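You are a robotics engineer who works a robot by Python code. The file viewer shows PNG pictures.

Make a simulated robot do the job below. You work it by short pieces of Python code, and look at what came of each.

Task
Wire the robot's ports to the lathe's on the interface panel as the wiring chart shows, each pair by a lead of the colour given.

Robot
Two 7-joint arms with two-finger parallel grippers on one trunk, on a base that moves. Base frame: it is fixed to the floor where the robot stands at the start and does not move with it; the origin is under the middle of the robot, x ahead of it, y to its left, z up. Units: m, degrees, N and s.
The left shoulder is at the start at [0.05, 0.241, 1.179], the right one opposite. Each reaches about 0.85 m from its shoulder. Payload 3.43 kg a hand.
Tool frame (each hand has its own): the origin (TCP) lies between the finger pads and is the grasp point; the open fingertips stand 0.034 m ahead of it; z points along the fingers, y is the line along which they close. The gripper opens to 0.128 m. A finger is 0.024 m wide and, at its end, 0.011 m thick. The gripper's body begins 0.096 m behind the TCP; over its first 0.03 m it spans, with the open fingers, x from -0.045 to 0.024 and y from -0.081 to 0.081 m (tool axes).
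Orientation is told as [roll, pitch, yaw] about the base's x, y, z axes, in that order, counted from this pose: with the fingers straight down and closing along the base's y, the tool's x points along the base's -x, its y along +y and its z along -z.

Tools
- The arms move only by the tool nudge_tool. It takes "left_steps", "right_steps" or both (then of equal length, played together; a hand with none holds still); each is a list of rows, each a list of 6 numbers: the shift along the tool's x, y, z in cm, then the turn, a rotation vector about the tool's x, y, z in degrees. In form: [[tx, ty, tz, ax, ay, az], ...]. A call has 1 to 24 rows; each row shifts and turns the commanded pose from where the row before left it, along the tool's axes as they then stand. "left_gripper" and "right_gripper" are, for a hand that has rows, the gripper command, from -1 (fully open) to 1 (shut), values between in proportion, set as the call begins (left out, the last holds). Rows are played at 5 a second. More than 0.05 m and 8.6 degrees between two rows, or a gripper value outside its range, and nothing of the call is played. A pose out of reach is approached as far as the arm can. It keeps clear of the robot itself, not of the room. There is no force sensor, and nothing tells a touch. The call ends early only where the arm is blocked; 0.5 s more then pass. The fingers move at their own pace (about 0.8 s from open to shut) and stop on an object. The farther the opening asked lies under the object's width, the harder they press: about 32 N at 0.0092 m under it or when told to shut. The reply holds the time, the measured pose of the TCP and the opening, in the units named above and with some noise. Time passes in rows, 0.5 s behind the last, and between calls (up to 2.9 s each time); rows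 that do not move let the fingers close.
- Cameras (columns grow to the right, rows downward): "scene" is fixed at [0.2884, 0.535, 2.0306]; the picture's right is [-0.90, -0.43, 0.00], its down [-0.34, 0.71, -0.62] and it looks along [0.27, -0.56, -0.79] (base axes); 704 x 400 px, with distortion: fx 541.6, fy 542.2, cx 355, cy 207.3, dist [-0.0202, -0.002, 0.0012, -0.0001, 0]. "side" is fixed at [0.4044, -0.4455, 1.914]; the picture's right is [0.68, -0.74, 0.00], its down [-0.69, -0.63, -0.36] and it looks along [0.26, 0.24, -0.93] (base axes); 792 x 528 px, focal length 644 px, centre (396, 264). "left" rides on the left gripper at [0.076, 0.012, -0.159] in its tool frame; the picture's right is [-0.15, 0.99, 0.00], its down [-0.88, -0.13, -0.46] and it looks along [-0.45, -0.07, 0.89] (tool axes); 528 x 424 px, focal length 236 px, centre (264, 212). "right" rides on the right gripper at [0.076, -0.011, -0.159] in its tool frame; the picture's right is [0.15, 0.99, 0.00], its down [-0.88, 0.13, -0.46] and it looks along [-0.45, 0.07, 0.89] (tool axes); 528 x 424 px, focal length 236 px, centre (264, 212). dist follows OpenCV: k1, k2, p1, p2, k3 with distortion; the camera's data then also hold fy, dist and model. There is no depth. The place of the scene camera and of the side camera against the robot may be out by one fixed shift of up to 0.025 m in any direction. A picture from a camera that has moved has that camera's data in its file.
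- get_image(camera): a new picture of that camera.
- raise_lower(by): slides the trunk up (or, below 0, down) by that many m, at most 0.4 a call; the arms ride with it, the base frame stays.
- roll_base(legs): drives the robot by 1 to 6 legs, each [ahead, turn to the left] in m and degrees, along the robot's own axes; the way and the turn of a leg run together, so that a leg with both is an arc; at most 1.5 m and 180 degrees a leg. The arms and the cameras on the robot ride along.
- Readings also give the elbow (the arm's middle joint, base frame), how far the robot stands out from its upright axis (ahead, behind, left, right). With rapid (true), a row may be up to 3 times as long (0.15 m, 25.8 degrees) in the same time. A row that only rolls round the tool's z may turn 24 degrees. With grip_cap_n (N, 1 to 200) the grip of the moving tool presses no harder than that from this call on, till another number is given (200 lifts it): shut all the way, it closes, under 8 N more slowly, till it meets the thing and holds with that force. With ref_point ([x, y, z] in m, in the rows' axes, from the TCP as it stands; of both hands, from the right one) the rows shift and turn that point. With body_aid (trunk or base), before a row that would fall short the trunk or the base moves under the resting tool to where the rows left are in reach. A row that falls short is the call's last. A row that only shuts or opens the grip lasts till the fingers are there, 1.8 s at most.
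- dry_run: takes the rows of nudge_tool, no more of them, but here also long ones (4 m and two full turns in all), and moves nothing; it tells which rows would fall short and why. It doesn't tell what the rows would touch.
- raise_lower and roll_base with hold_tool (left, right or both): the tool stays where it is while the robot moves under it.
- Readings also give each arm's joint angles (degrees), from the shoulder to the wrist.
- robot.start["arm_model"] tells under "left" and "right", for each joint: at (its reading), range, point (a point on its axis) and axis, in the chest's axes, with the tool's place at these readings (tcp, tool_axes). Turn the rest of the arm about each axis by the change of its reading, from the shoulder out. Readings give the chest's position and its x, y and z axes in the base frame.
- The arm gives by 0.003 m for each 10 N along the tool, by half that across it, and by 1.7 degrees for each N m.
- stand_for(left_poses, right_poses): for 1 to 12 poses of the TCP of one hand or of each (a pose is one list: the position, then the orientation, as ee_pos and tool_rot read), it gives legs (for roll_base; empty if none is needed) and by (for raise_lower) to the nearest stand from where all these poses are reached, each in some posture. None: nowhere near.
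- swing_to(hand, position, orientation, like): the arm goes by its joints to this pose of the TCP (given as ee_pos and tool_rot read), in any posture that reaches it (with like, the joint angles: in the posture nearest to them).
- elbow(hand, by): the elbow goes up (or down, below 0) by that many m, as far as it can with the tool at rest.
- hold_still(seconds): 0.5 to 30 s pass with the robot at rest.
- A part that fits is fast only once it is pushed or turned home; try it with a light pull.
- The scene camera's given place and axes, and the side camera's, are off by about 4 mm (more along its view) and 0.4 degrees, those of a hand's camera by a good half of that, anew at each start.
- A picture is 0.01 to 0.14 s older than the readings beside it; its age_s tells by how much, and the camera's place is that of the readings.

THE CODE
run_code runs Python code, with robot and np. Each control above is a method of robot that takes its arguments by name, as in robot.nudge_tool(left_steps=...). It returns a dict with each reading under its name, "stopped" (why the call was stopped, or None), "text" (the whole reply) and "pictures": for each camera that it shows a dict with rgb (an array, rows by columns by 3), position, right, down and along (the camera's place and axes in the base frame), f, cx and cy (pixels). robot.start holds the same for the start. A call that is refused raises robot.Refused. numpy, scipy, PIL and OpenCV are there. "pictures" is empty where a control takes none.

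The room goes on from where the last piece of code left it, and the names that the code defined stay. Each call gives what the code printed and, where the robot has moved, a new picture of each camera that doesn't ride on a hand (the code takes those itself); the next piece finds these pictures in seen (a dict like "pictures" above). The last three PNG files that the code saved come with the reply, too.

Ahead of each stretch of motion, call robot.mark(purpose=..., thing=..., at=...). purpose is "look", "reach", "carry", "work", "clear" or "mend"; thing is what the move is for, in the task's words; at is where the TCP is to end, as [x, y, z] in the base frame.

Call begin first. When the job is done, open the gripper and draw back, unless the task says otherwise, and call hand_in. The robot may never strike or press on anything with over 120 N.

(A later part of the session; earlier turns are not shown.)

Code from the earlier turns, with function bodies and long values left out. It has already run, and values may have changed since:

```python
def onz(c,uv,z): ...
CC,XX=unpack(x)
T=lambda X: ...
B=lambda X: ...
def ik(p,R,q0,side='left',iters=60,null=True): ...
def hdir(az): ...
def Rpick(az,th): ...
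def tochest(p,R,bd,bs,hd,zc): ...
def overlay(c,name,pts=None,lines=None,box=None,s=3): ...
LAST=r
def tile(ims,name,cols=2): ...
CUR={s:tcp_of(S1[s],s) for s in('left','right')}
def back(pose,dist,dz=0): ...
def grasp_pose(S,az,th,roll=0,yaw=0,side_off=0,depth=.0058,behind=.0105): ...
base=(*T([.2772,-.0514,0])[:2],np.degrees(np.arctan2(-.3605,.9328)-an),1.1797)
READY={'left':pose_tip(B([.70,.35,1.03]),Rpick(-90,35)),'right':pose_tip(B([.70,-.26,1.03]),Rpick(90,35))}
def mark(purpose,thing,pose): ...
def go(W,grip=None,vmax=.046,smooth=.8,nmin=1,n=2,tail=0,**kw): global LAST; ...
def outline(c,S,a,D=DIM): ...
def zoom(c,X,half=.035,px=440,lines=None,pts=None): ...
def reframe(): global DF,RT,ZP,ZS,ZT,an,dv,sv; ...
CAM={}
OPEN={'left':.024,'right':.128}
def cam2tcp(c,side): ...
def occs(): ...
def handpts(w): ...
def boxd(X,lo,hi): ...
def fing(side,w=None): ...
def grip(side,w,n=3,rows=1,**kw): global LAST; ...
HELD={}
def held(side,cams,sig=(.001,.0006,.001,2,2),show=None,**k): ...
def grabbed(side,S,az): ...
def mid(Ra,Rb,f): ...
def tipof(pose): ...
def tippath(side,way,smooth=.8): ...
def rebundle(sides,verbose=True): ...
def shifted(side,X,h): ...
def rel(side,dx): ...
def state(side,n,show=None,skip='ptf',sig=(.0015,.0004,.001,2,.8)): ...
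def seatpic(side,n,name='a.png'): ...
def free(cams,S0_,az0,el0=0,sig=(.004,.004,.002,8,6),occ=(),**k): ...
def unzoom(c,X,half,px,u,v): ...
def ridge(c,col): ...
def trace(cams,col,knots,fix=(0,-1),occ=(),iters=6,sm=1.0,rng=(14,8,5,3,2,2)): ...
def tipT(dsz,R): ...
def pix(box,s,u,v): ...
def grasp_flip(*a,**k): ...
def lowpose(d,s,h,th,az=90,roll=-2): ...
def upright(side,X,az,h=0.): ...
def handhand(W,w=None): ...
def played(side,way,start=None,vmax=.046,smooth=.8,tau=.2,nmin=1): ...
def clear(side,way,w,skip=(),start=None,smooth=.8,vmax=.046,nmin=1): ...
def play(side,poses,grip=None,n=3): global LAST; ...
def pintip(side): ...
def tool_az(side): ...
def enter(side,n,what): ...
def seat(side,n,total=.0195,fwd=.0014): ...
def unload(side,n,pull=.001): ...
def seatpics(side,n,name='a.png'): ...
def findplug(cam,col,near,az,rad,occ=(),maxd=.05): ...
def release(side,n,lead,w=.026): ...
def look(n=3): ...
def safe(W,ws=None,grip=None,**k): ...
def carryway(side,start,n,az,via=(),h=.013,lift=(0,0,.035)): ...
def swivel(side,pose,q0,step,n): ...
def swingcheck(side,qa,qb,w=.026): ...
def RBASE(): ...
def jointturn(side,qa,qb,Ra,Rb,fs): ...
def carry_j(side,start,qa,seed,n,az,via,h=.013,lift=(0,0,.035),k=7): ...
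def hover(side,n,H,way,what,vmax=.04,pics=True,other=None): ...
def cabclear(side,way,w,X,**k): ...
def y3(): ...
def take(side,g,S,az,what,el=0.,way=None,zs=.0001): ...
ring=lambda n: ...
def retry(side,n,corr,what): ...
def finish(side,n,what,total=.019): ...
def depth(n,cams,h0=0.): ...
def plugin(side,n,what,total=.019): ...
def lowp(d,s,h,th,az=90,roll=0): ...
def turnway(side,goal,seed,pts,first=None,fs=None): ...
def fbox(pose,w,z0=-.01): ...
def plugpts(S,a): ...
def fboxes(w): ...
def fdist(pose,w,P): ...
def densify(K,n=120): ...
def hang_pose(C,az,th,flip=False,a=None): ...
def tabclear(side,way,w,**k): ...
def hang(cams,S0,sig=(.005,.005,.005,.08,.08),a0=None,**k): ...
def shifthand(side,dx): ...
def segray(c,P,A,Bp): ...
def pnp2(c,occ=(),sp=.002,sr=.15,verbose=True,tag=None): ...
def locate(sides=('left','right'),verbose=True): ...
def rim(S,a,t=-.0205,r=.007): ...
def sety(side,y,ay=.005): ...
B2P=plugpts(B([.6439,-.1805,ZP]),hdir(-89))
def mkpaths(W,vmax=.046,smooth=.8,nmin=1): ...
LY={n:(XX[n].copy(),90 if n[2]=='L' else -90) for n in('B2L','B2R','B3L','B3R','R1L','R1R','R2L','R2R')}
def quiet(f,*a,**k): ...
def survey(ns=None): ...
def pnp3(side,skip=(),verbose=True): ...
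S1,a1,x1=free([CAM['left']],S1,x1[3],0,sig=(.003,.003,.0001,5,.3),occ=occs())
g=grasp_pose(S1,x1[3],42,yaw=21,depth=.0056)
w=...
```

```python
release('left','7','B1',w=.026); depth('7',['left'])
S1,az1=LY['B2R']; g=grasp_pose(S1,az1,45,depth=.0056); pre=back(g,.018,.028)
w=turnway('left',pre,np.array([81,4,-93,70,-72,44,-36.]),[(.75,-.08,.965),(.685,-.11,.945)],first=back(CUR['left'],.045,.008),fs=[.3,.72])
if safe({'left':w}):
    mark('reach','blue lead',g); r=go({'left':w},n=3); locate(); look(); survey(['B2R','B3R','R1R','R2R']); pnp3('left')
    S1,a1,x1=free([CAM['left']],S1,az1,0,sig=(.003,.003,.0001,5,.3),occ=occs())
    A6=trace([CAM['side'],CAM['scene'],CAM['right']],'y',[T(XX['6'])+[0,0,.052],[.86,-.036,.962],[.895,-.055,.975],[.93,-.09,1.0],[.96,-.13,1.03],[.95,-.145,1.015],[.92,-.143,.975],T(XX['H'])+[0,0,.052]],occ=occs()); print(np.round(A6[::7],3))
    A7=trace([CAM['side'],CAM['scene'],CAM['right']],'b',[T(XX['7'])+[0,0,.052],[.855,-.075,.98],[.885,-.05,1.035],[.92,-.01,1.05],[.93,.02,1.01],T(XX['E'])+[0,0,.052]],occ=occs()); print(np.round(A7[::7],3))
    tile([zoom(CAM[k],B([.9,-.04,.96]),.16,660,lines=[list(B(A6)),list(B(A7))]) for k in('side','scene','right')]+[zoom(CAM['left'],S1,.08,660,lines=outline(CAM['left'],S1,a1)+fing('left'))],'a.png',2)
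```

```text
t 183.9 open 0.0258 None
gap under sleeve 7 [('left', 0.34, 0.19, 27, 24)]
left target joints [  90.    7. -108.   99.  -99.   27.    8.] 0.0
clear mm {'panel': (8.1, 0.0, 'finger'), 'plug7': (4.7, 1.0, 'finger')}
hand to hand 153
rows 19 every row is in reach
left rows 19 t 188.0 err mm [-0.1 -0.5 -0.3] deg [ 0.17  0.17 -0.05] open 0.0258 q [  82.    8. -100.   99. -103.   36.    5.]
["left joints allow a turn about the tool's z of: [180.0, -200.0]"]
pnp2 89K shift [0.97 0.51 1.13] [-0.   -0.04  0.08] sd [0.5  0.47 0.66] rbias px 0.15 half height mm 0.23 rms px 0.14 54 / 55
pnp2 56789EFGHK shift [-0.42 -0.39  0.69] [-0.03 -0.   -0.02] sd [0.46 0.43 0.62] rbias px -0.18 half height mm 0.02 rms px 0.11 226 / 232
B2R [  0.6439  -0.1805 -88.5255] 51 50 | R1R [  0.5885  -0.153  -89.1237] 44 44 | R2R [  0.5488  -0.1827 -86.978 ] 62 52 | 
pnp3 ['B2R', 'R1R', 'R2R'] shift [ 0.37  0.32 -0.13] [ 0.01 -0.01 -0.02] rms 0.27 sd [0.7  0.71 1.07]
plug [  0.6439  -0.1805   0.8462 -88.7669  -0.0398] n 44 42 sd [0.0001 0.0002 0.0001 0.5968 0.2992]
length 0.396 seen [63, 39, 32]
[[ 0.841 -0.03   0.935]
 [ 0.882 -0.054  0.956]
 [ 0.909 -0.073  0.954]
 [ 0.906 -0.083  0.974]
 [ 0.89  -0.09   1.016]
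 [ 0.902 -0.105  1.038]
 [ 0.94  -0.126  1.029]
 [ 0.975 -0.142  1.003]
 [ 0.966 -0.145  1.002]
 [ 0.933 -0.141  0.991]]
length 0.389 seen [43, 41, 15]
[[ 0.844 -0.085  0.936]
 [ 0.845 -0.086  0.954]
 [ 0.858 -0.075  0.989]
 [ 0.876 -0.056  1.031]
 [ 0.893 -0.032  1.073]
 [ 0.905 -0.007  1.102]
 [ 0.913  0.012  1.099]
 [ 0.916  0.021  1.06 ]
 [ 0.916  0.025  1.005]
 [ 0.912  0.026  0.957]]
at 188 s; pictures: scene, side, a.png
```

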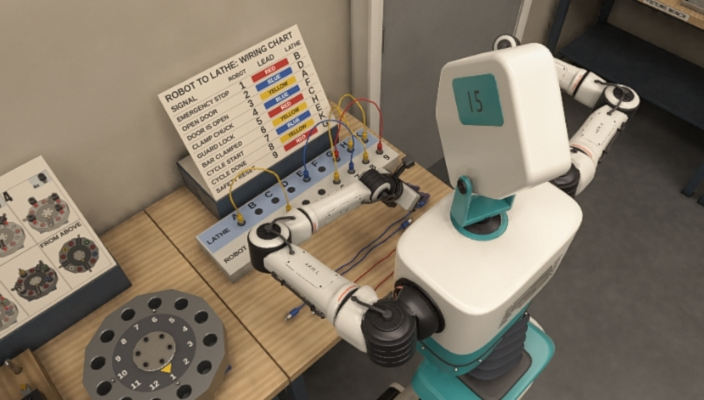

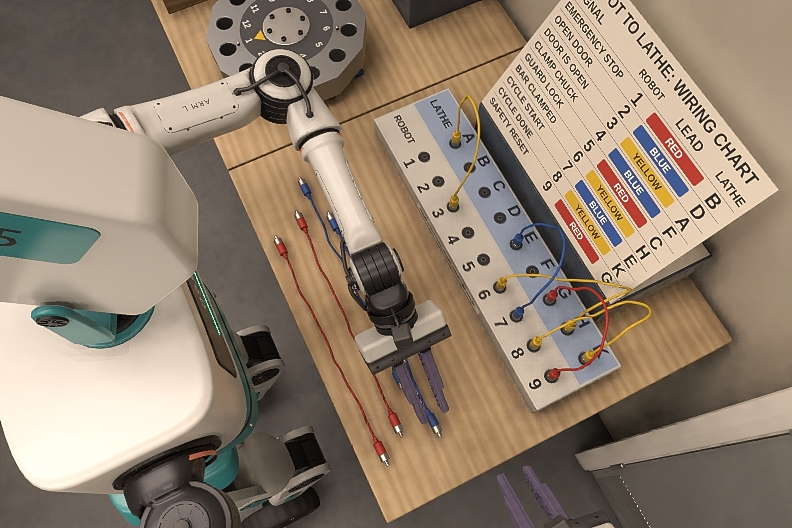

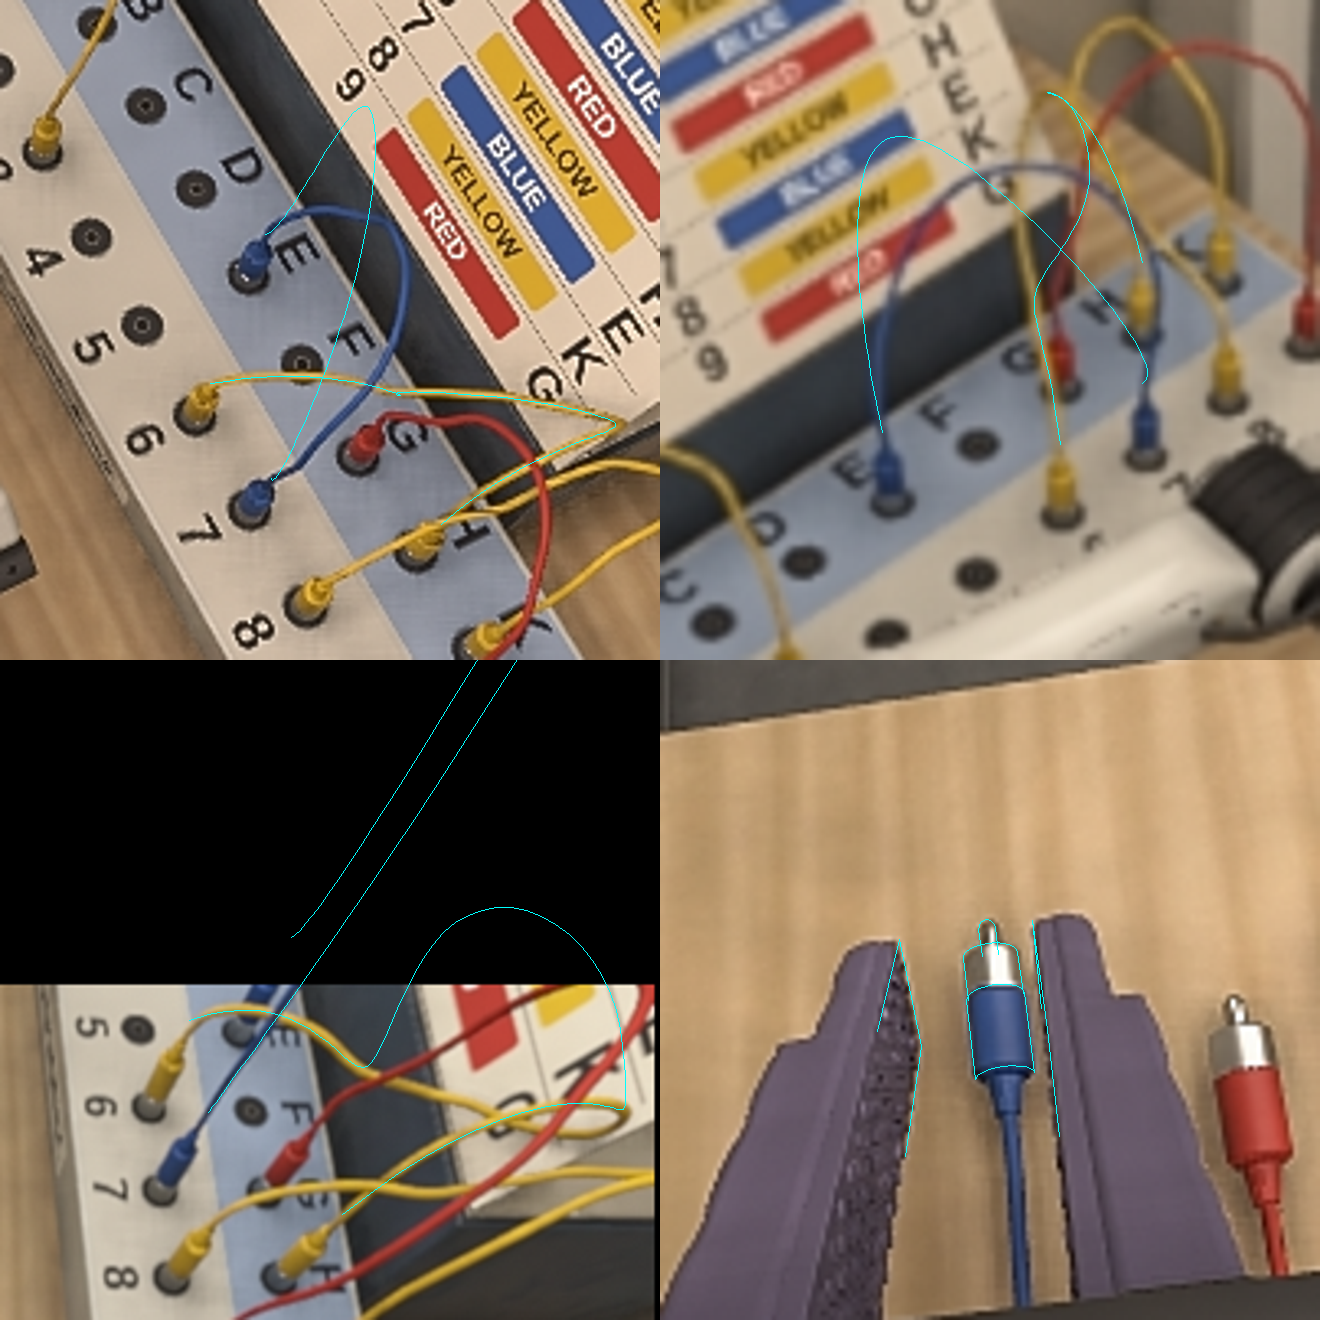

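```python
A6=densify(np.array([T(XX['6'])+[0,0,.05],[.858,-.038,.955],[.882,-.054,.957],[.909,-.073,.955],[.95,-.11,.99],[.975,-.142,1.005],[.933,-.141,.991],T(XX['H'])+[0,0,.05]]))
A7=densify(np.array([T(XX['7'])+[0,0,.05],[.848,-.085,.98],[.862,-.072,1.04],[.885,-.04,1.07],[.905,.0,1.045],[.91,.02,.99],T(XX['E'])+[0,0,.05]]))
g=grasp_pose(S1,x1[3],45,depth=.0056)
if take('left',g,S1,x1[3],'blue lead'):
    LY.pop('B2R'); qa=np.array(LAST['left_joint angles'])
    w=carry_j('left',CUR['left'],qa,np.array([100,-5,-115,82,-128,50,-95.]),'F',-30,via=[(.68,-.11,.94),(.74,-.035,.98),(.80,.012,.98),(.855,.0,.965)],h=.014,lift=(.002,.004,.035),k=9)
    for p in w:
        S_,a_=HELD['left']; tail=T(p[0]+p[1]@(S_-a_*.03)); print(np.round(T(tipof(p)),3),'z',np.round(T(p[1][:,2]),2),'pin',np.round(T(p[1]@a_),2),'dist',round(np.linalg.norm(tail-[.643,.196,.846]),3))
    ok=safe({'left':w},vmax=.04); cabclear('left',w,.0136,A6); cabclear('left',w,.0136,A7)
```

```text
left rows 5 t 189.3 err mm [-0.1 -1.6  0.6] deg [0.04 0.21 0.  ] open 0.0258 q [  77.    5. -102.   94. -107.   33.    5.]
["left joints allow a turn about the tool's z of: [260.0, -200.0]"]
vis err [1.1 0.3 1. ] [0.09 0.18 0.03] 2
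plug [  0.6437  -0.1809   0.8462 -88.4931  -0.0761] n 44 42 sd [0.0001 0.0001 0.0001 0.3966 0.2942]
plug in tool [-0.0004  0.0013  0.0386] depth mm 4.6
t 190.1 open 0.0135 None
held: change [ 0.02 -0.42  0.   -0.04 -0.59] sd [0.23 0.2  0.39 0.61 0.42] n 27 27 S [-0.0004 -0.0005  0.0387] pitch 45.0 ay -0.01
target joints [ 102.    8. -118.   86. -124.   39. -107.] 0.0
[ 0.647 -0.174  0.885] z [ 0.02 -0.7  -0.71] pin [ 0.01 -1.   -0.01] dist 0.345
[ 0.664 -0.141  0.913] z [ 0.09 -0.66 -0.74] pin [-0.14 -0.99 -0.09] dist 0.318
[ 0.682 -0.108  0.941] z [ 0.16 -0.63 -0.76] pin [-0.26 -0.94 -0.21] dist 0.299
[ 0.709 -0.074  0.959] z [ 0.23 -0.58 -0.78] pin [-0.35 -0.86 -0.37] dist 0.286
[ 0.736 -0.04   0.977] z [ 0.31 -0.54 -0.78] pin [-0.39 -0.75 -0.54] dist 0.281
[ 0.771 -0.011  0.98 ] z [ 0.38 -0.5  -0.78] pin [-0.37 -0.61 -0.7 ] dist 0.282
[0.81  0.01  0.977] z [ 0.45 -0.46 -0.77] pin [-0.31 -0.44 -0.84] dist 0.293
[0.854 0.    0.965] z [ 0.52 -0.41 -0.75] pin [-0.2  -0.26 -0.95] dist 0.324
[ 0.892 -0.021  0.949] z [ 0.59 -0.36 -0.72] pin [-0.05 -0.06 -1.  ] dist 0.358
[ 0.903 -0.027  0.921] z [ 0.62 -0.35 -0.71] pin [-0. -0. -1.] dist 0.36
clear mm {'table': (2.1, 0.0, 'finger'), 'panel': (14.0, 24.0, 'pin'), 'plug6': (19.8, 17.4, 'pin')}
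hand to hand 152
rows 20 every row is in reach
cable clear [125 121 120 125 134 145 146 132 119 108  97  86  76  68  57  43  27  12  13   9]
cable clear [124 125 124 124 124 125 126 120 111 104  98  92  87  83  79  62  42  28  26  24]
at 190 s; pictures: scene, side, a.png
```

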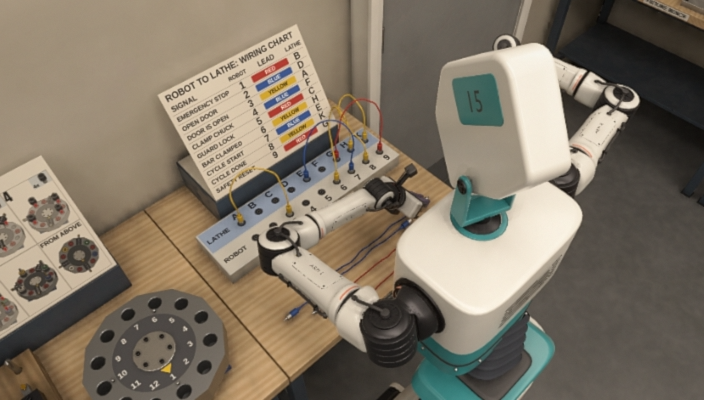

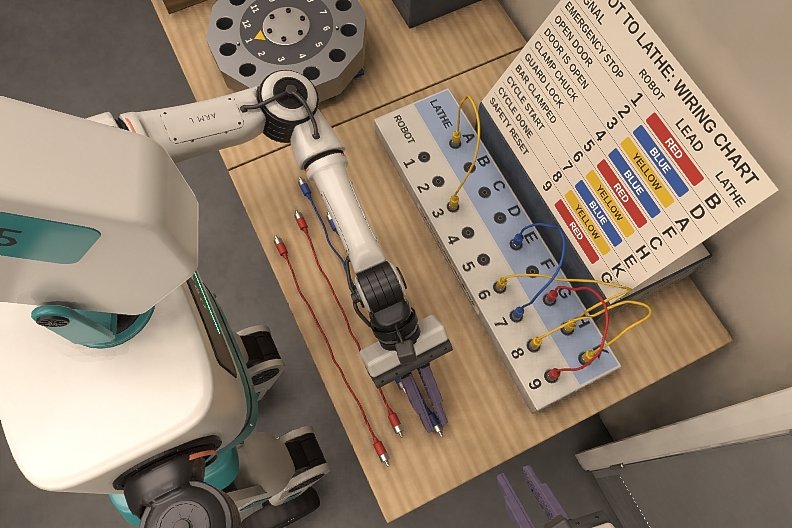

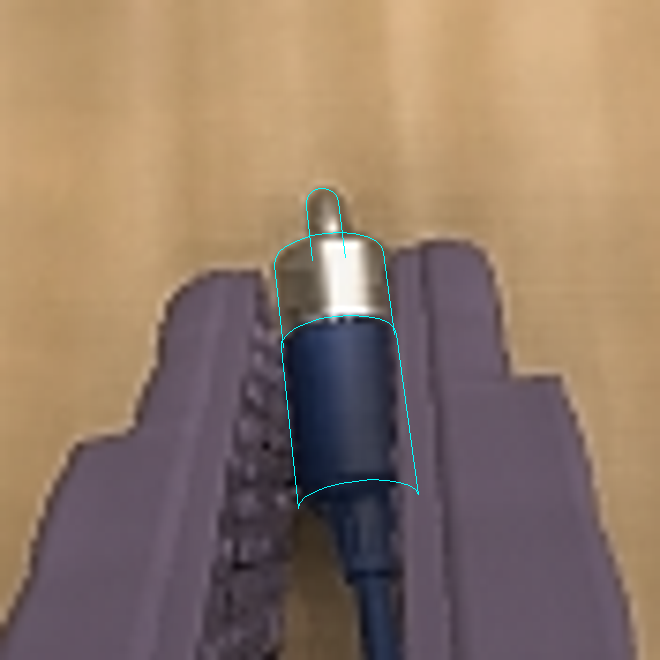

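```python
sety('left',-.0002,.002)
w=carry_j('left',CUR['left'],qa,np.array([100,-5,-115,82,-128,50,-95.]),'F',-32,via=[(.685,-.115,.955),(.745,-.04,.995),(.805,.014,.988),(.855,.004,.965)],h=.014,lift=(.002,.004,.035),k=9)
cabclear('left',w,.0136,A6); cabclear('left',w,.0136,A7)
print(hover('left','F',w[-1],w,'blue lead'))
```

```text
target joints [ 102.    9. -119.   86. -122.   36. -110.] 0.0
cable clear [125 121 121 127 137 149 150 136 124 113 101  89  80  73  62  48  31  15  15  11]
cable clear [124 124 123 121 121 121 123 119 109 101  94  88  84  82  80  61  41  27  25  22]
clear mm {'table': (2.1, 0.0, 'finger'), 'panel': (14.0, 24.0, 'pin')}
hand to hand 148
rows 20 every row is in reach
left rows 20 t 194.7 err mm [-1.2 -1.8 -2.7] deg [ 0.04 -0.23 -0.04] open 0.0135 q [ 103.    8. -120.   86. -123.   36. -108.]
["left joints allow a turn about the tool's z of: [100.0, -340.0]"]
pnp2 456789CDEFGHK shift [ 0.02 -0.13 -0.11] [ 0.02 -0.02  0.02] sd [0.12 0.09 0.14] rbias px 0.18 half height mm 0.02 rms px 0.16 288 / 299
pnp2 56789EFGHK shift [-0.49 -0.58  0.56] [-0.    0.01 -0.04] sd [0.47 0.44 0.63] rbias px -0.16 half height mm 0.02 rms px 0.11 216 / 219
vis err [-2.3 -0.6 -2.7]
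held: change [ 0.01 -0.11  0.2   0.2  -0.26] sd [0.16 0.24 0.2  0.63 0.65] n 61 56 S [-0.0005 -0.0004  0.0388] pitch 44.8 ay -0.003
tip [-2.11 -0.89 11.42] axis [ 0.    -0.001 -1.   ]
True
at 195 s; pictures: scene, side, a.png, b.png
```

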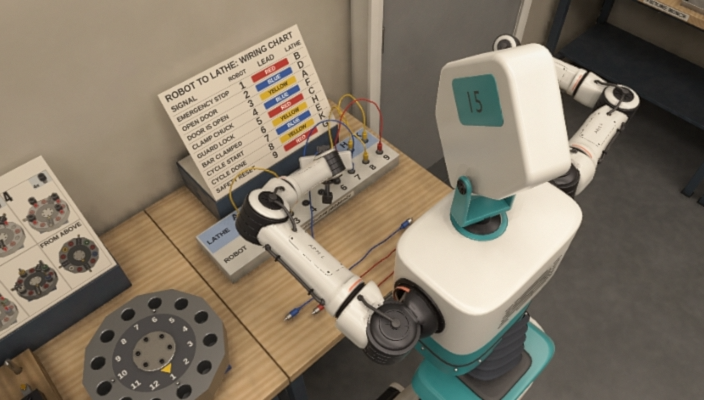

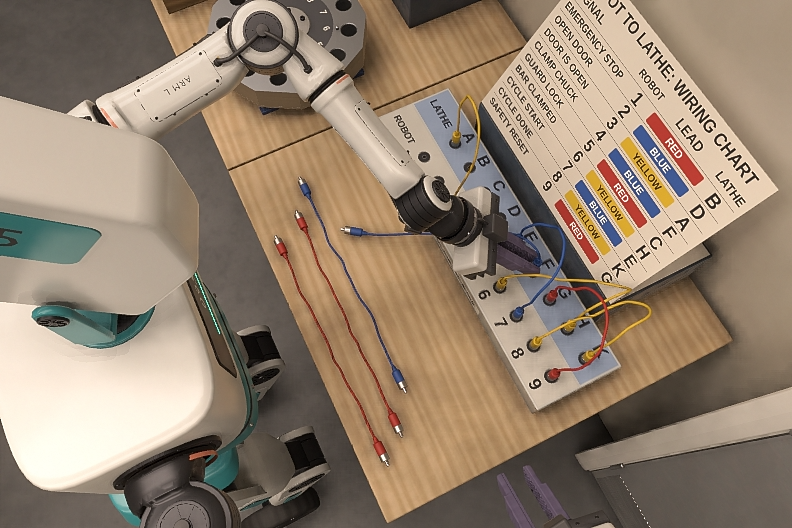

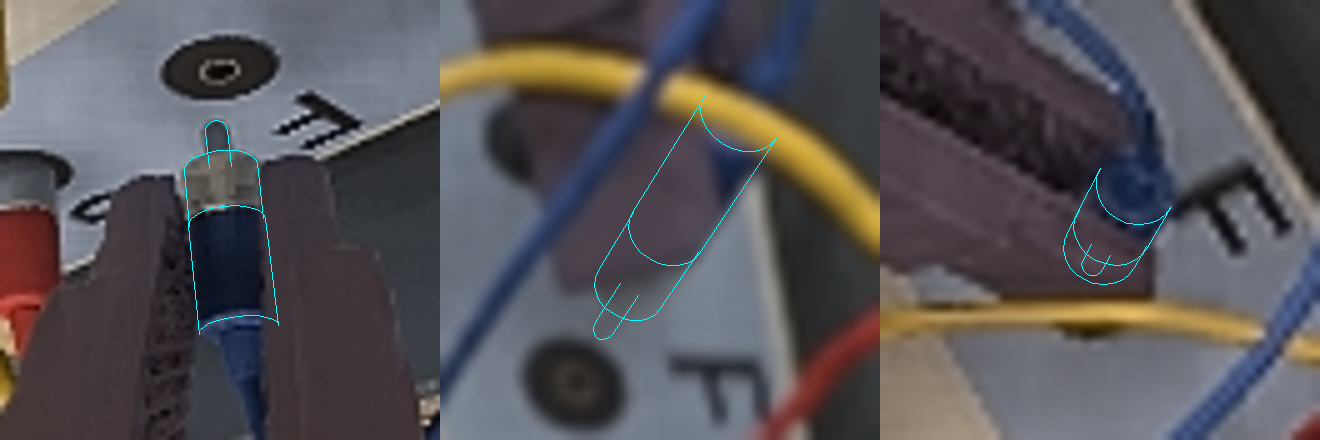

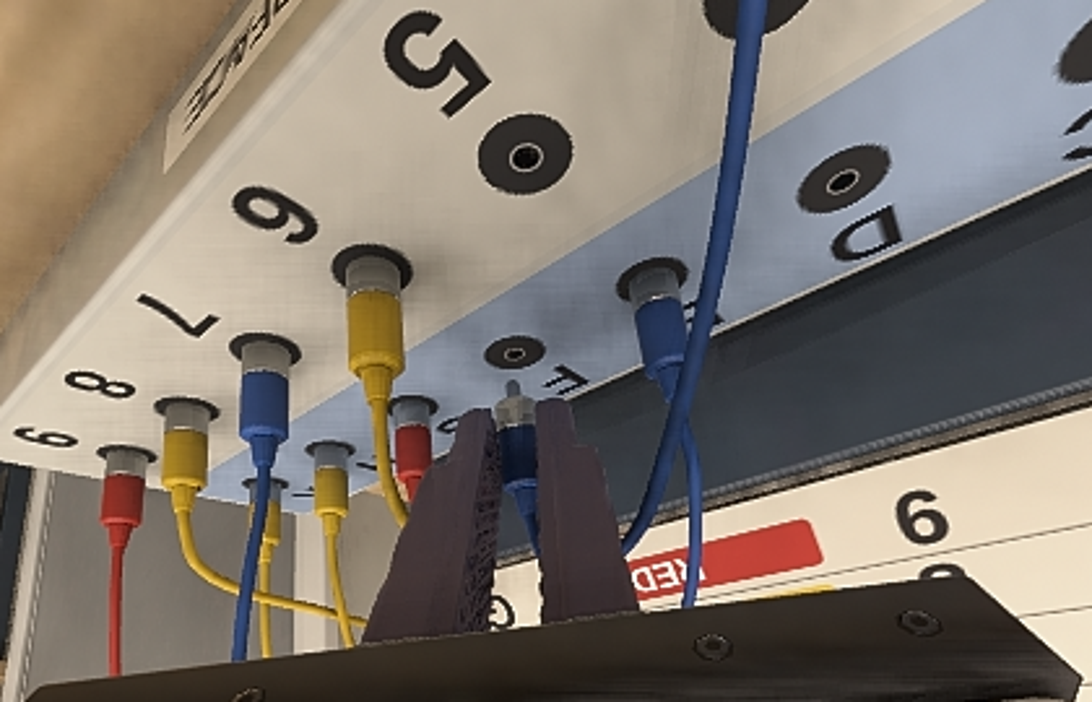

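```python
sety('left',-.00025,.001)
print(plugin('left','F','blue lead'))
for n in('9','8','7','6','H','G','E'): depth(n,['left'])
```

```text
lag mm [0.1 0.3 1.8] deg [-0.11 -0.15  0.08] tip by hand pose [ 0.28  0.21 -2.1 ]
held: change [-0.05 -0.17 -0.2  -0.46 -0.31] sd [0.16 0.2  0.19 1.05 0.6 ] n 47 41 S [-0.0004 -0.0005  0.0387] pitch 45.3 ay -0.004
pin tip - port F [ 0.14 -0.11 -2.05] axis [ 0.009 -0.009 -1.   ]
lag mm [-1.3  0.8  8.8] deg [-0.29 -0.65  0.08] tip by hand pose [ 0.43 -0.18 -9.86]
held: change [-0.51  0.01 -0.17 -0.01 -0.09] sd [0.19 0.2  0.19 0.85 0.56] n 42 40 S [-0.0007 -0.0003  0.0383] pitch 44.8 ay -0.001
pin tip - port F [ 0.26 -0.13 -9.35] axis [ 0.013 -0.005 -1.   ]
gap under sleeve F [('left', 0.14, 0.22, 11, 10)]
after pull: lag mm [ 0.4 -0.1 -0.9] deg [-0.02  0.11  0.02]
held: change [ 0.21 -0.21  0.17 -0.32 -0.19] sd [0.17 0.23 0.2  0.83 0.59] n 41 35 S [-0.0007 -0.0005  0.0386] pitch 45.2 ay -0.004
pin tip - port F [ 0.3  -0.54 -9.54] axis [ 0.002 -0.006 -1.   ]
gap under sleeve F [('left', 0.17, 0.21, 11, 9)]
True
gap under sleeve 9 [('left', 0.25, 0.23, 27, 27)]
gap under sleeve 8 [('left', -0.04, 0.2, 27, 22)]
gap under sleeve 7 [('left', 0.02, 0.15, 27, 21)]
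gap under sleeve 6 [('left', 0.17, 0.17, 27, 20)]
gap under sleeve H [('left', 0.23, 0.22, 27, 27)]
gap under sleeve G [('left', -0.15, 0.18, 17, 13)]
gap under sleeve E [('left', 0.02, 0.16, 27, 19)]
at 198 s; pictures: scene, side, a.png
```

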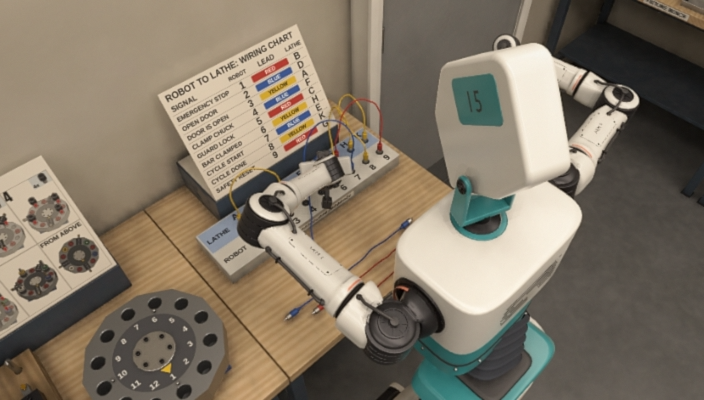

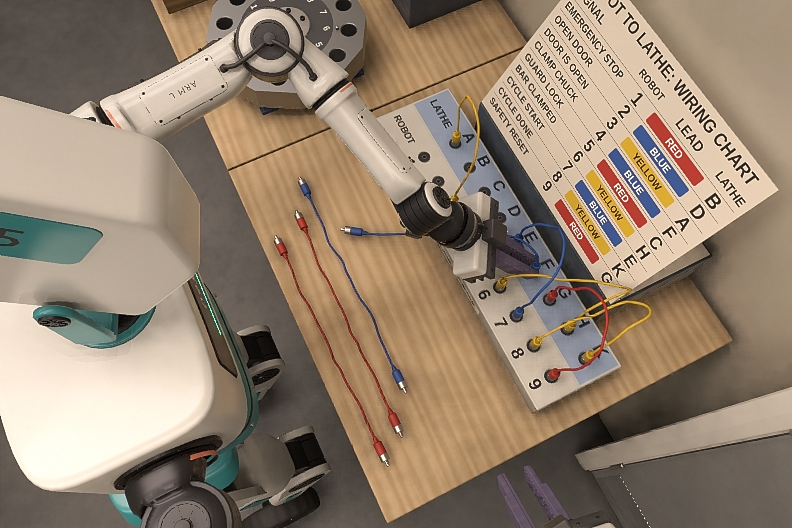

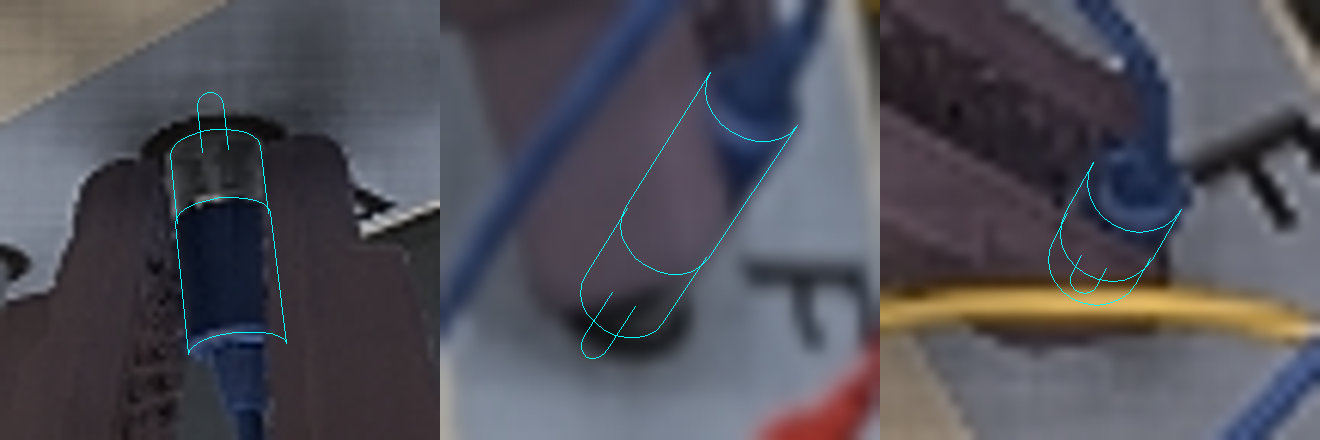

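```python
release('left','F','B2',w=.024); depth('F',['left']); look(8)
c=CAM['side']; Xg=onz(c,np.array([356,231.5]),ZP); Xp=onz(c,np.array([341,229.5]),ZP); d_=T(Xp-Xg); az0=np.degrees(np.arctan2(d_[1],d_[0]))
S1,a1,x1=free([CAM['side']],Xg+hdir(az0)*.0105,az0,0,sig=(.004,.004,.0002,10,1),occ=occs()); LY['B2L']=(S1,x1[3])
XB=densify(np.array([T(XX['F'])+[0,0,.052],[.90,-.012,.962],[.88,.015,.965],[.845,.05,.945],[.80,.09,.90],[.75,.13,.865],T(S1-a1*.03)]))
A3=densify(np.array([T(XX['3'])+[0,0,.05],[.847,.14,.98],[.865,.15,1.035],[.895,.19,1.07],[.912,.235,1.04],[.91,.248,.98],T(XX['A'])+[0,0,.05]]))
READY['left']=tipT([.69,.39,.995],Rpick(-80,38))
g=grasp_pose(S1,x1[3],42,yaw=-21,depth=.0056); pre=back(g,.018,.03)
wr=turnway('right',pre,np.array([75,10,-85,70,-75,70,-60.]),[(.675,-.15,.99),(.665,.0,.985),(.665,.11,.95)],fs=[.25,.55,.85])
wl=turnway('left',READY['left'],np.array([82,80,-77,97,-54,82,-71.]),[(.815,.02,.995),(.755,.11,1.02),(.715,.25,1.02)],first=back(CUR['left'],.055,.008),fs=[.10,.36,.72])
W={'left':wl,'right':wr}; DELAY={'right':5}; ok=safe(W,ws={'right':.033,'left':.024}); DELAY={}
for nm,A_ in(('own',XB),('3A',A3),('7E',A7)): print(nm); cabclear('left',wl,.024,A_); cabclear('right',wr+[g],.033,A_)
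tile([zoom(CAM[k],B([.8,.12,.92]),.2,660,lines=[list(B(XB)),list(B(A3))]+outline(CAM[k],S1,a1)+fbox(g,.033)) for k in('side','scene')],'a.png',2)
```

```text
t 199.7 open 0.0244 None
gap under sleeve F [('left', 0.11, 0.21, 27, 25)]
plug [  0.6661   0.1916   0.8462 146.9996  -0.1444] n 44 42 sd [0.0002 0.0002 0.0002 0.9268 0.965 ]
right target joints [ 73.   9. -81.  72. -69.  74. -70.] 0.0
left target joints [ 82.  86. -77. 100. -55.  81. -68.] 0.0
clear mm {'panel': (7.4, 0.0, 'finger'), 'plug6': (2.1, 0.4, 'finger'), 'plugE': (16.5, 0.0, 'finger'), 'plugF': (4.3, 0.0, 'finger')}
clear mm {}
hand to hand 169
rows 21 every row is in reach
own
cable clear [ -3   0   2  27  50  66  80  94 107 119 131 142 154 164 173 182 193 209 230 255]
cable clear [329 308 288 269 253 239 222 204 188 173 159 144 127 111  93  76  57  40  22  14]
3A
cable clear [ 39  44  63  84  96  85  78  77  84  92  91  93 102 116 133 151 175 196 215 239]
cable clear [452 425 397 370 344 318 293 268 245 224 205 188 174 149 123  95  69  50  39  33]
7E
cable clear [ 18  23  33  60  85 100 112 126 142 159 177 197 217 235 255 277 306 339 374 410]
cable clear [245 222 201 182 167 157 151 146 129 113  97  87  80  79  88  97 101 108 114 119]
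at 200 s; pictures: scene, side, a.png
```

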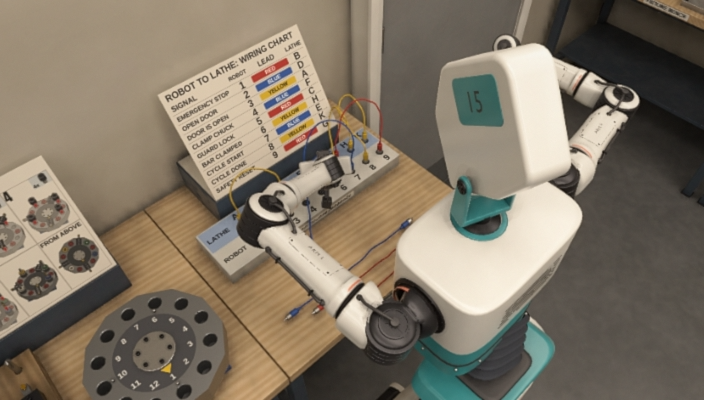

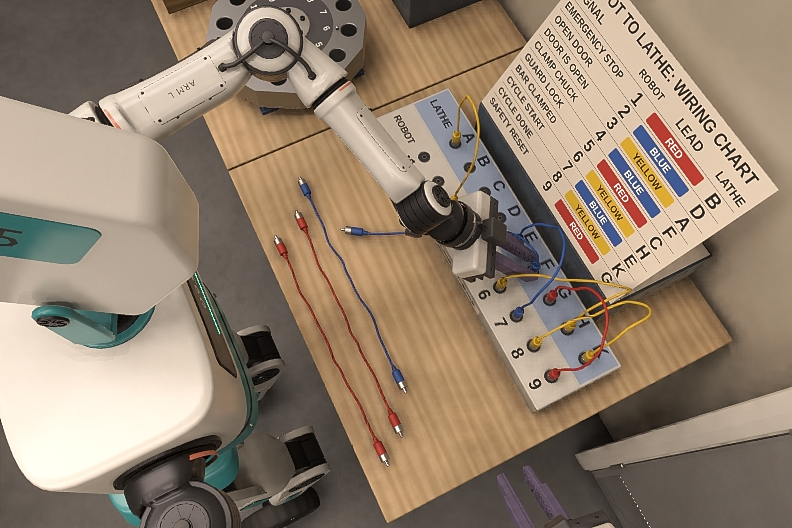

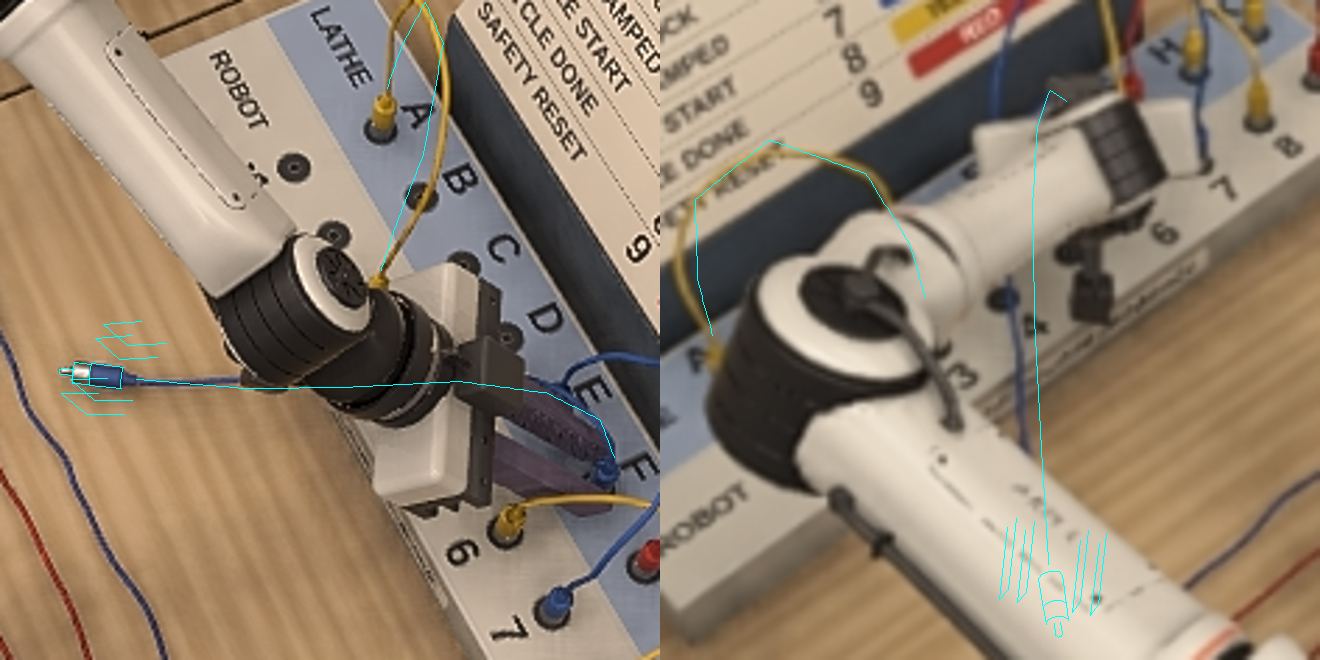

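```python
wl=turnway('left',READY['left'],np.array([82,80,-77,97,-54,82,-71.]),[(.812,.018,1.0),(.755,.11,1.02),(.715,.25,1.02)],first=back(CUR['left'],.065,.010),fs=[.08,.36,.72])
W={'left':wl,'right':wr}; DELAY={'right':5}; ok=safe(W,ws={'right':.033,'left':.024})
if ok:
    mark('reach','blue lead',g); r=go(W,grip={'right':.033},n=3); OPEN['right']=r['right_opening']; locate(); look(); survey(); pnp3('right')
    S1,a1,x1=free([CAM['right']],LY['B2L'][0],LY['B2L'][1],0,sig=(.003,.003,.0001,5,.3),occ=occs())
    overlay(CAM['right'],'a.png',None,outline(CAM['right'],S1,a1)+fing('right'),None,2)
DELAY={}
```

```text
left target joints [ 82.  86. -77. 100. -55.  81. -68.] 0.0
clear mm {'panel': (7.4, 0.0, 'finger'), 'plug6': (2.1, 0.4, 'finger'), 'plugE': (16.5, 0.0, 'finger'), 'plugF': (4.3, 0.0, 'finger')}
clear mm {}
hand to hand 167
rows 21 every row is in reach
left rows 21 t 204.5 err mm [ 1.6 -0.5 -1.1] deg [-0.27  0.2  -0.33] open 0.0246 q [ 108.   86. -105.   99.  -52.   79.  -70.]
right rows 21 t 204.5 err mm [ 1.6 -0.7  0.6] deg [ 0.2  -0.1   0.07] open 0.0325 q [ 76.  10. -85.  73. -65.  71. -71.]
["left joints allow a turn about the tool's z of: [100.0, -240.0]", "right joints allow a turn about the tool's z of: [280.0, -100.0]"]
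pnp2 1234ABCD shift [ 0.55 -0.01 -0.42] [-0.03  0.02 -0.04] sd [0.59 0.34 0.71] rbias px 0.06 half height mm 0.09 rms px 0.16 234 / 234
pnp2 1A shift [-0.18 -0.11  0.23] [ 0.01  0.01 -0.04] sd [0.5  0.59 0.72] rbias px -0.11 half height mm 0.03 rms px 0.06 40 / 40
B2L [  0.6685   0.1906 147.3443] 60 57 | B3L [ 0.6251  0.3143 88.5378] 88 84 | B3R [  0.6252  -0.0925 -89.051 ] 87 72 | R1L [ 0.5923  0.2537 88.1951] 88 85 | R2L [ 0.5397  0.2238 91.5592] 88 82 | 
pnp3 ['B2L', 'B3L', 'R1L', 'R2L'] shift [ 0.2  -0.44  1.19] [ 0.02  0.03 -0.12] rms 0.47 sd [0.74 0.73 0.93]
plug [  0.6686   0.1911   0.8462 145.385   -0.0182] n 44 40 sd [0.0001 0.0001 0.0001 0.6261 0.2991]
at 205 s; pictures: scene, side, a.png
```

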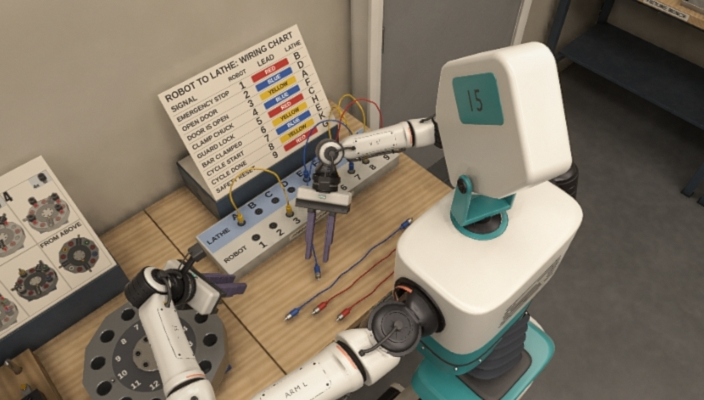

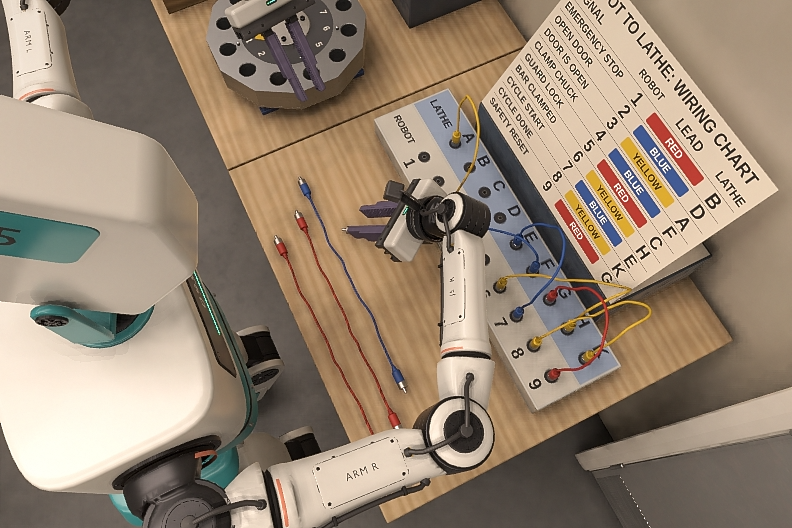

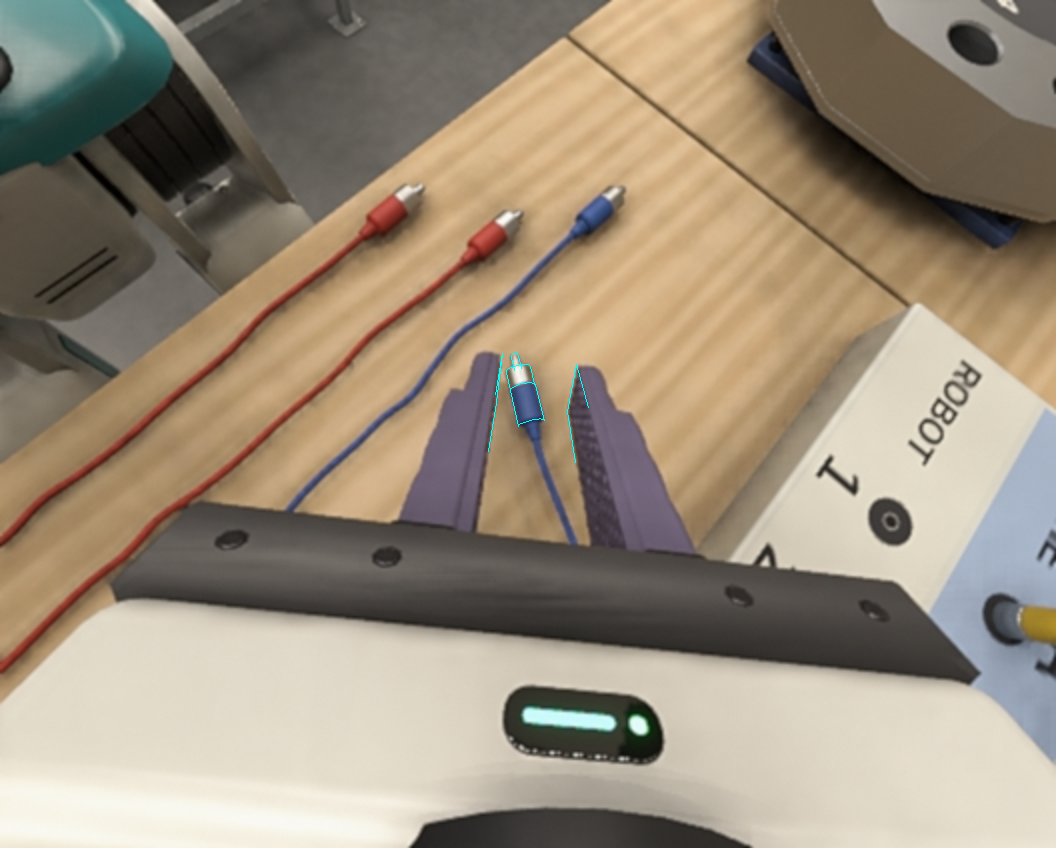

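```python
g=grasp_pose(S1,146,42,yaw=-20,depth=.0058); o=clear('right',[g],OPEN['right'],vmax=.014,smooth=.1)
if take('right',g,S1,146,'blue lead'):
    LY.pop('B2L'); qa=np.array(LAST['right_joint angles']); sety('right',.0005,.005)
    w=carry_j('right',CUR['right'],qa,np.array([100,5,-115,90,-130,55,-90.]),'4',15,via=[(.70,.16,.93),(.75,.115,.965),(.80,.082,.965)],h=.014,lift=(.004,-.004,.035),k=7)
    cabclear('right',w,.0136,A3); cabclear('right',w,.0136,A7)
    print(hover('right','4',w[-1],w,'blue lead'))
```

```text
clear mm {'table': (0.9, 9.0, 'finger')}
right rows 5 t 205.9 err mm [-1.3  0.1 -0.2] deg [-0.02  0.3   0.08] open 0.0325 q [ 72.   7. -88.  69. -66.  67. -74.]
["right joints allow a turn about the tool's z of: [280.0, -100.0]"]
vis err [-0.6  0.1  0.5] [0.02 0.22 0.06] 1
plug [  0.6696   0.1906   0.8461 145.0612  -0.0298] n 42 36 sd [0.0001 0.0001 0.0001 0.4871 0.2985]
plug in tool [-0.001  -0.0031  0.0356] depth mm 5.8
t 206.6 open 0.0135 None
held: change [ 2.1  -0.11 -0.08  0.01  0.36] sd [0.2  0.15 0.39 0.64 0.36] n 29 25 S [ 0.001  -0.      0.0374] pitch 42.0 ay 0.006
target joints [ 102.   13. -117.  107. -139.   62.  -78.] 0.0
cable clear [31 33 36 44 53 62 70 80 90 97 89 81 74 67 61 55 50 45 40 37]
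cable clear [117 123 131 142 152 162 171 177 176 170 164 158 151 143 129 115 102  89  76  66]
clear mm {'table': (0.9, 0.0, 'finger'), 'panel': (14.0, 20.0, 'pin')}
hand to hand 203
rows 16 every row is in reach
right rows 16 t 210.2 err mm [-3.7  1.5 -1.7] deg [-0.1   0.11 -0.16] open 0.0134 q [ 102.   12. -117.  108. -140.   63.  -78.]
["right joints allow a turn about the tool's z of: [290.0, -130.0]"]
pnp2 1234ABCD shift [ 0.32  0.04 -0.46] [-0.03 -0.01 -0.04] sd [0.6  0.34 0.73] rbias px 0.07 half height mm 0.09 rms px 0.16 232 / 232
pnp2 1234567BCDEFGH shift [-0.45 -0.06 -0.12] [ 0.02 -0.07 -0.01] sd [0.11 0.19 0.2 ] rbias px -0.11 half height mm -0.13 rms px 0.13 294 / 294
vis err [-5.1  0.6 -2.5]
held: change [ 0.12 -0.57  1.23 -0.11 -0.27] sd [0.15 0.14 0.31 0.75 0.47] n 69 64 S [ 0.0003 -0.0002  0.0384] pitch 42.1 ay 0.0
tip [-3.77  0.2  11.33] axis [ 0.001 -0.005 -1.   ]
True
at 210 s; pictures: scene, side, a.png, b.png
```

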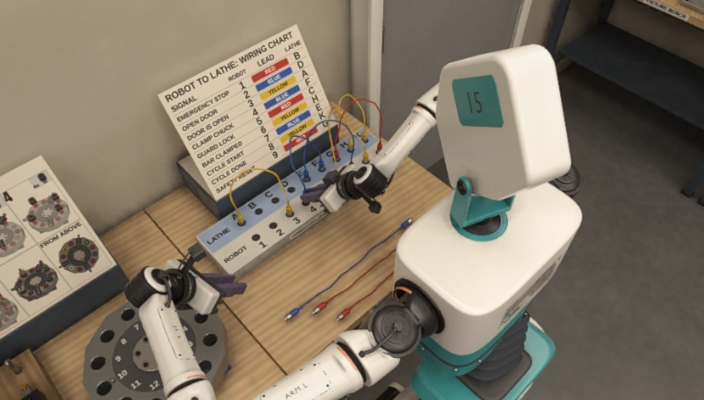

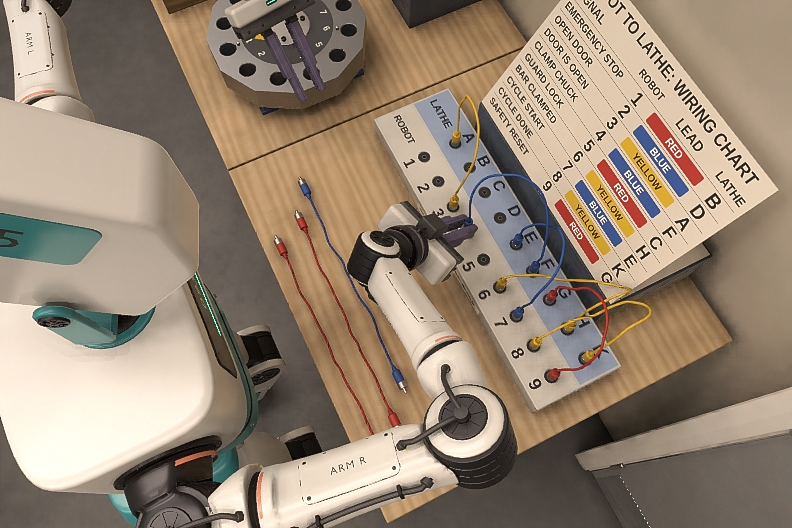

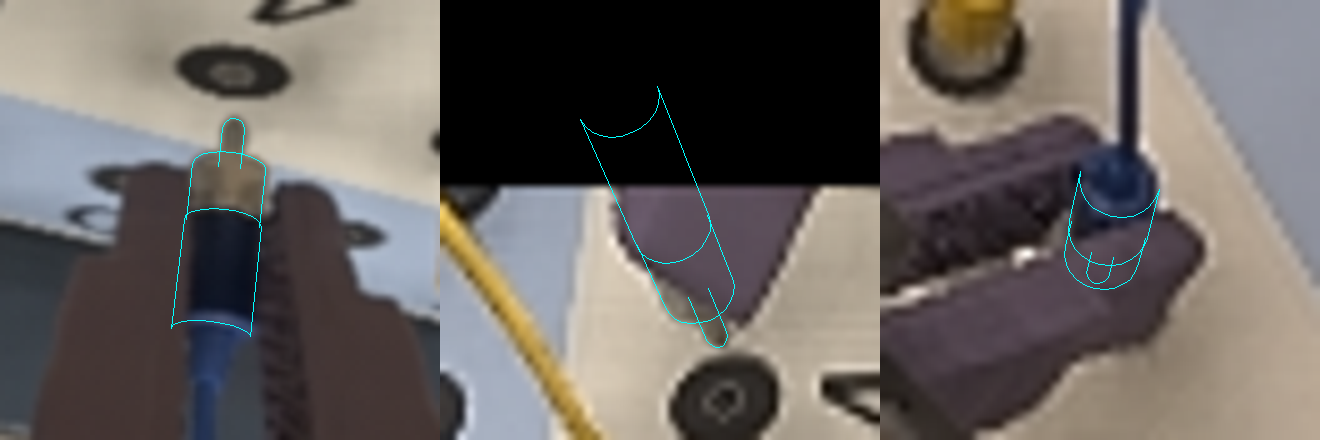

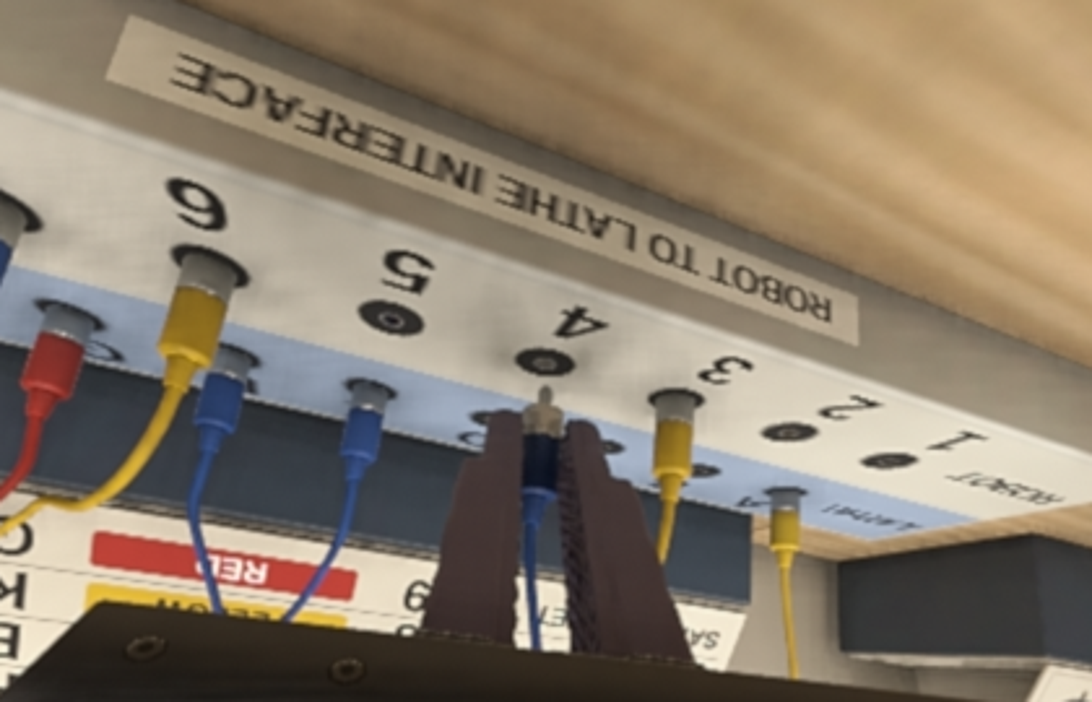

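```python
sety('right',0.0,.003)
print(plugin('right','4','blue lead'))
```

```text
lag mm [0.2 0.2 2.2] deg [ 0.07 -0.17 -0.16] tip by hand pose [ 0.39  0.2  -1.74]
held: change [-0.02  0.21 -0.17  0.05 -0.14] sd [0.15 0.19 0.22 1.   0.61] n 45 42 S [0.0004 0.0001 0.0382] pitch 42.1 ay 0.001
pin tip - port 4 [ 0.16  0.28 -1.72] axis [ 0.003 -0.003 -1.   ]
lag mm [-1.5 -0.2  9.3] deg [ 0.19 -0.82 -0.14] tip by hand pose [ 0.53  0.22 -9.25]
held: change [-0.17 -0.23 -0.09  0.04 -0.16] sd [0.14 0.12 0.23 0.88 0.51] n 47 42 S [ 0.0002 -0.0003  0.0382] pitch 42.1 ay 0.0
pin tip - port 4 [ 0.5  -0.12 -9.07] axis [ 0.014 -0.001 -1.   ]
gap under sleeve 4 [('right', 0.44, 0.14, 17, 16)]
after pull: lag mm [ 0.5  0.2 -1.1] deg [ 0.04 -0.06 -0.13]
held: change [-0.09 -0.03 -0.12 -0.66 -0.28] sd [0.15 0.12 0.23 0.88 0.49] n 45 43 S [ 0.0001 -0.0004  0.0381] pitch 42.7 ay -0.005
pin tip - port 4 [ 0.84 -0.26 -9.01] axis [ 0.014 -0.006 -1.   ]
gap under sleeve 4 [('right', 0.61, 0.15, 16, 15)]
True
at 213 s; pictures: scene, side, a.png
```

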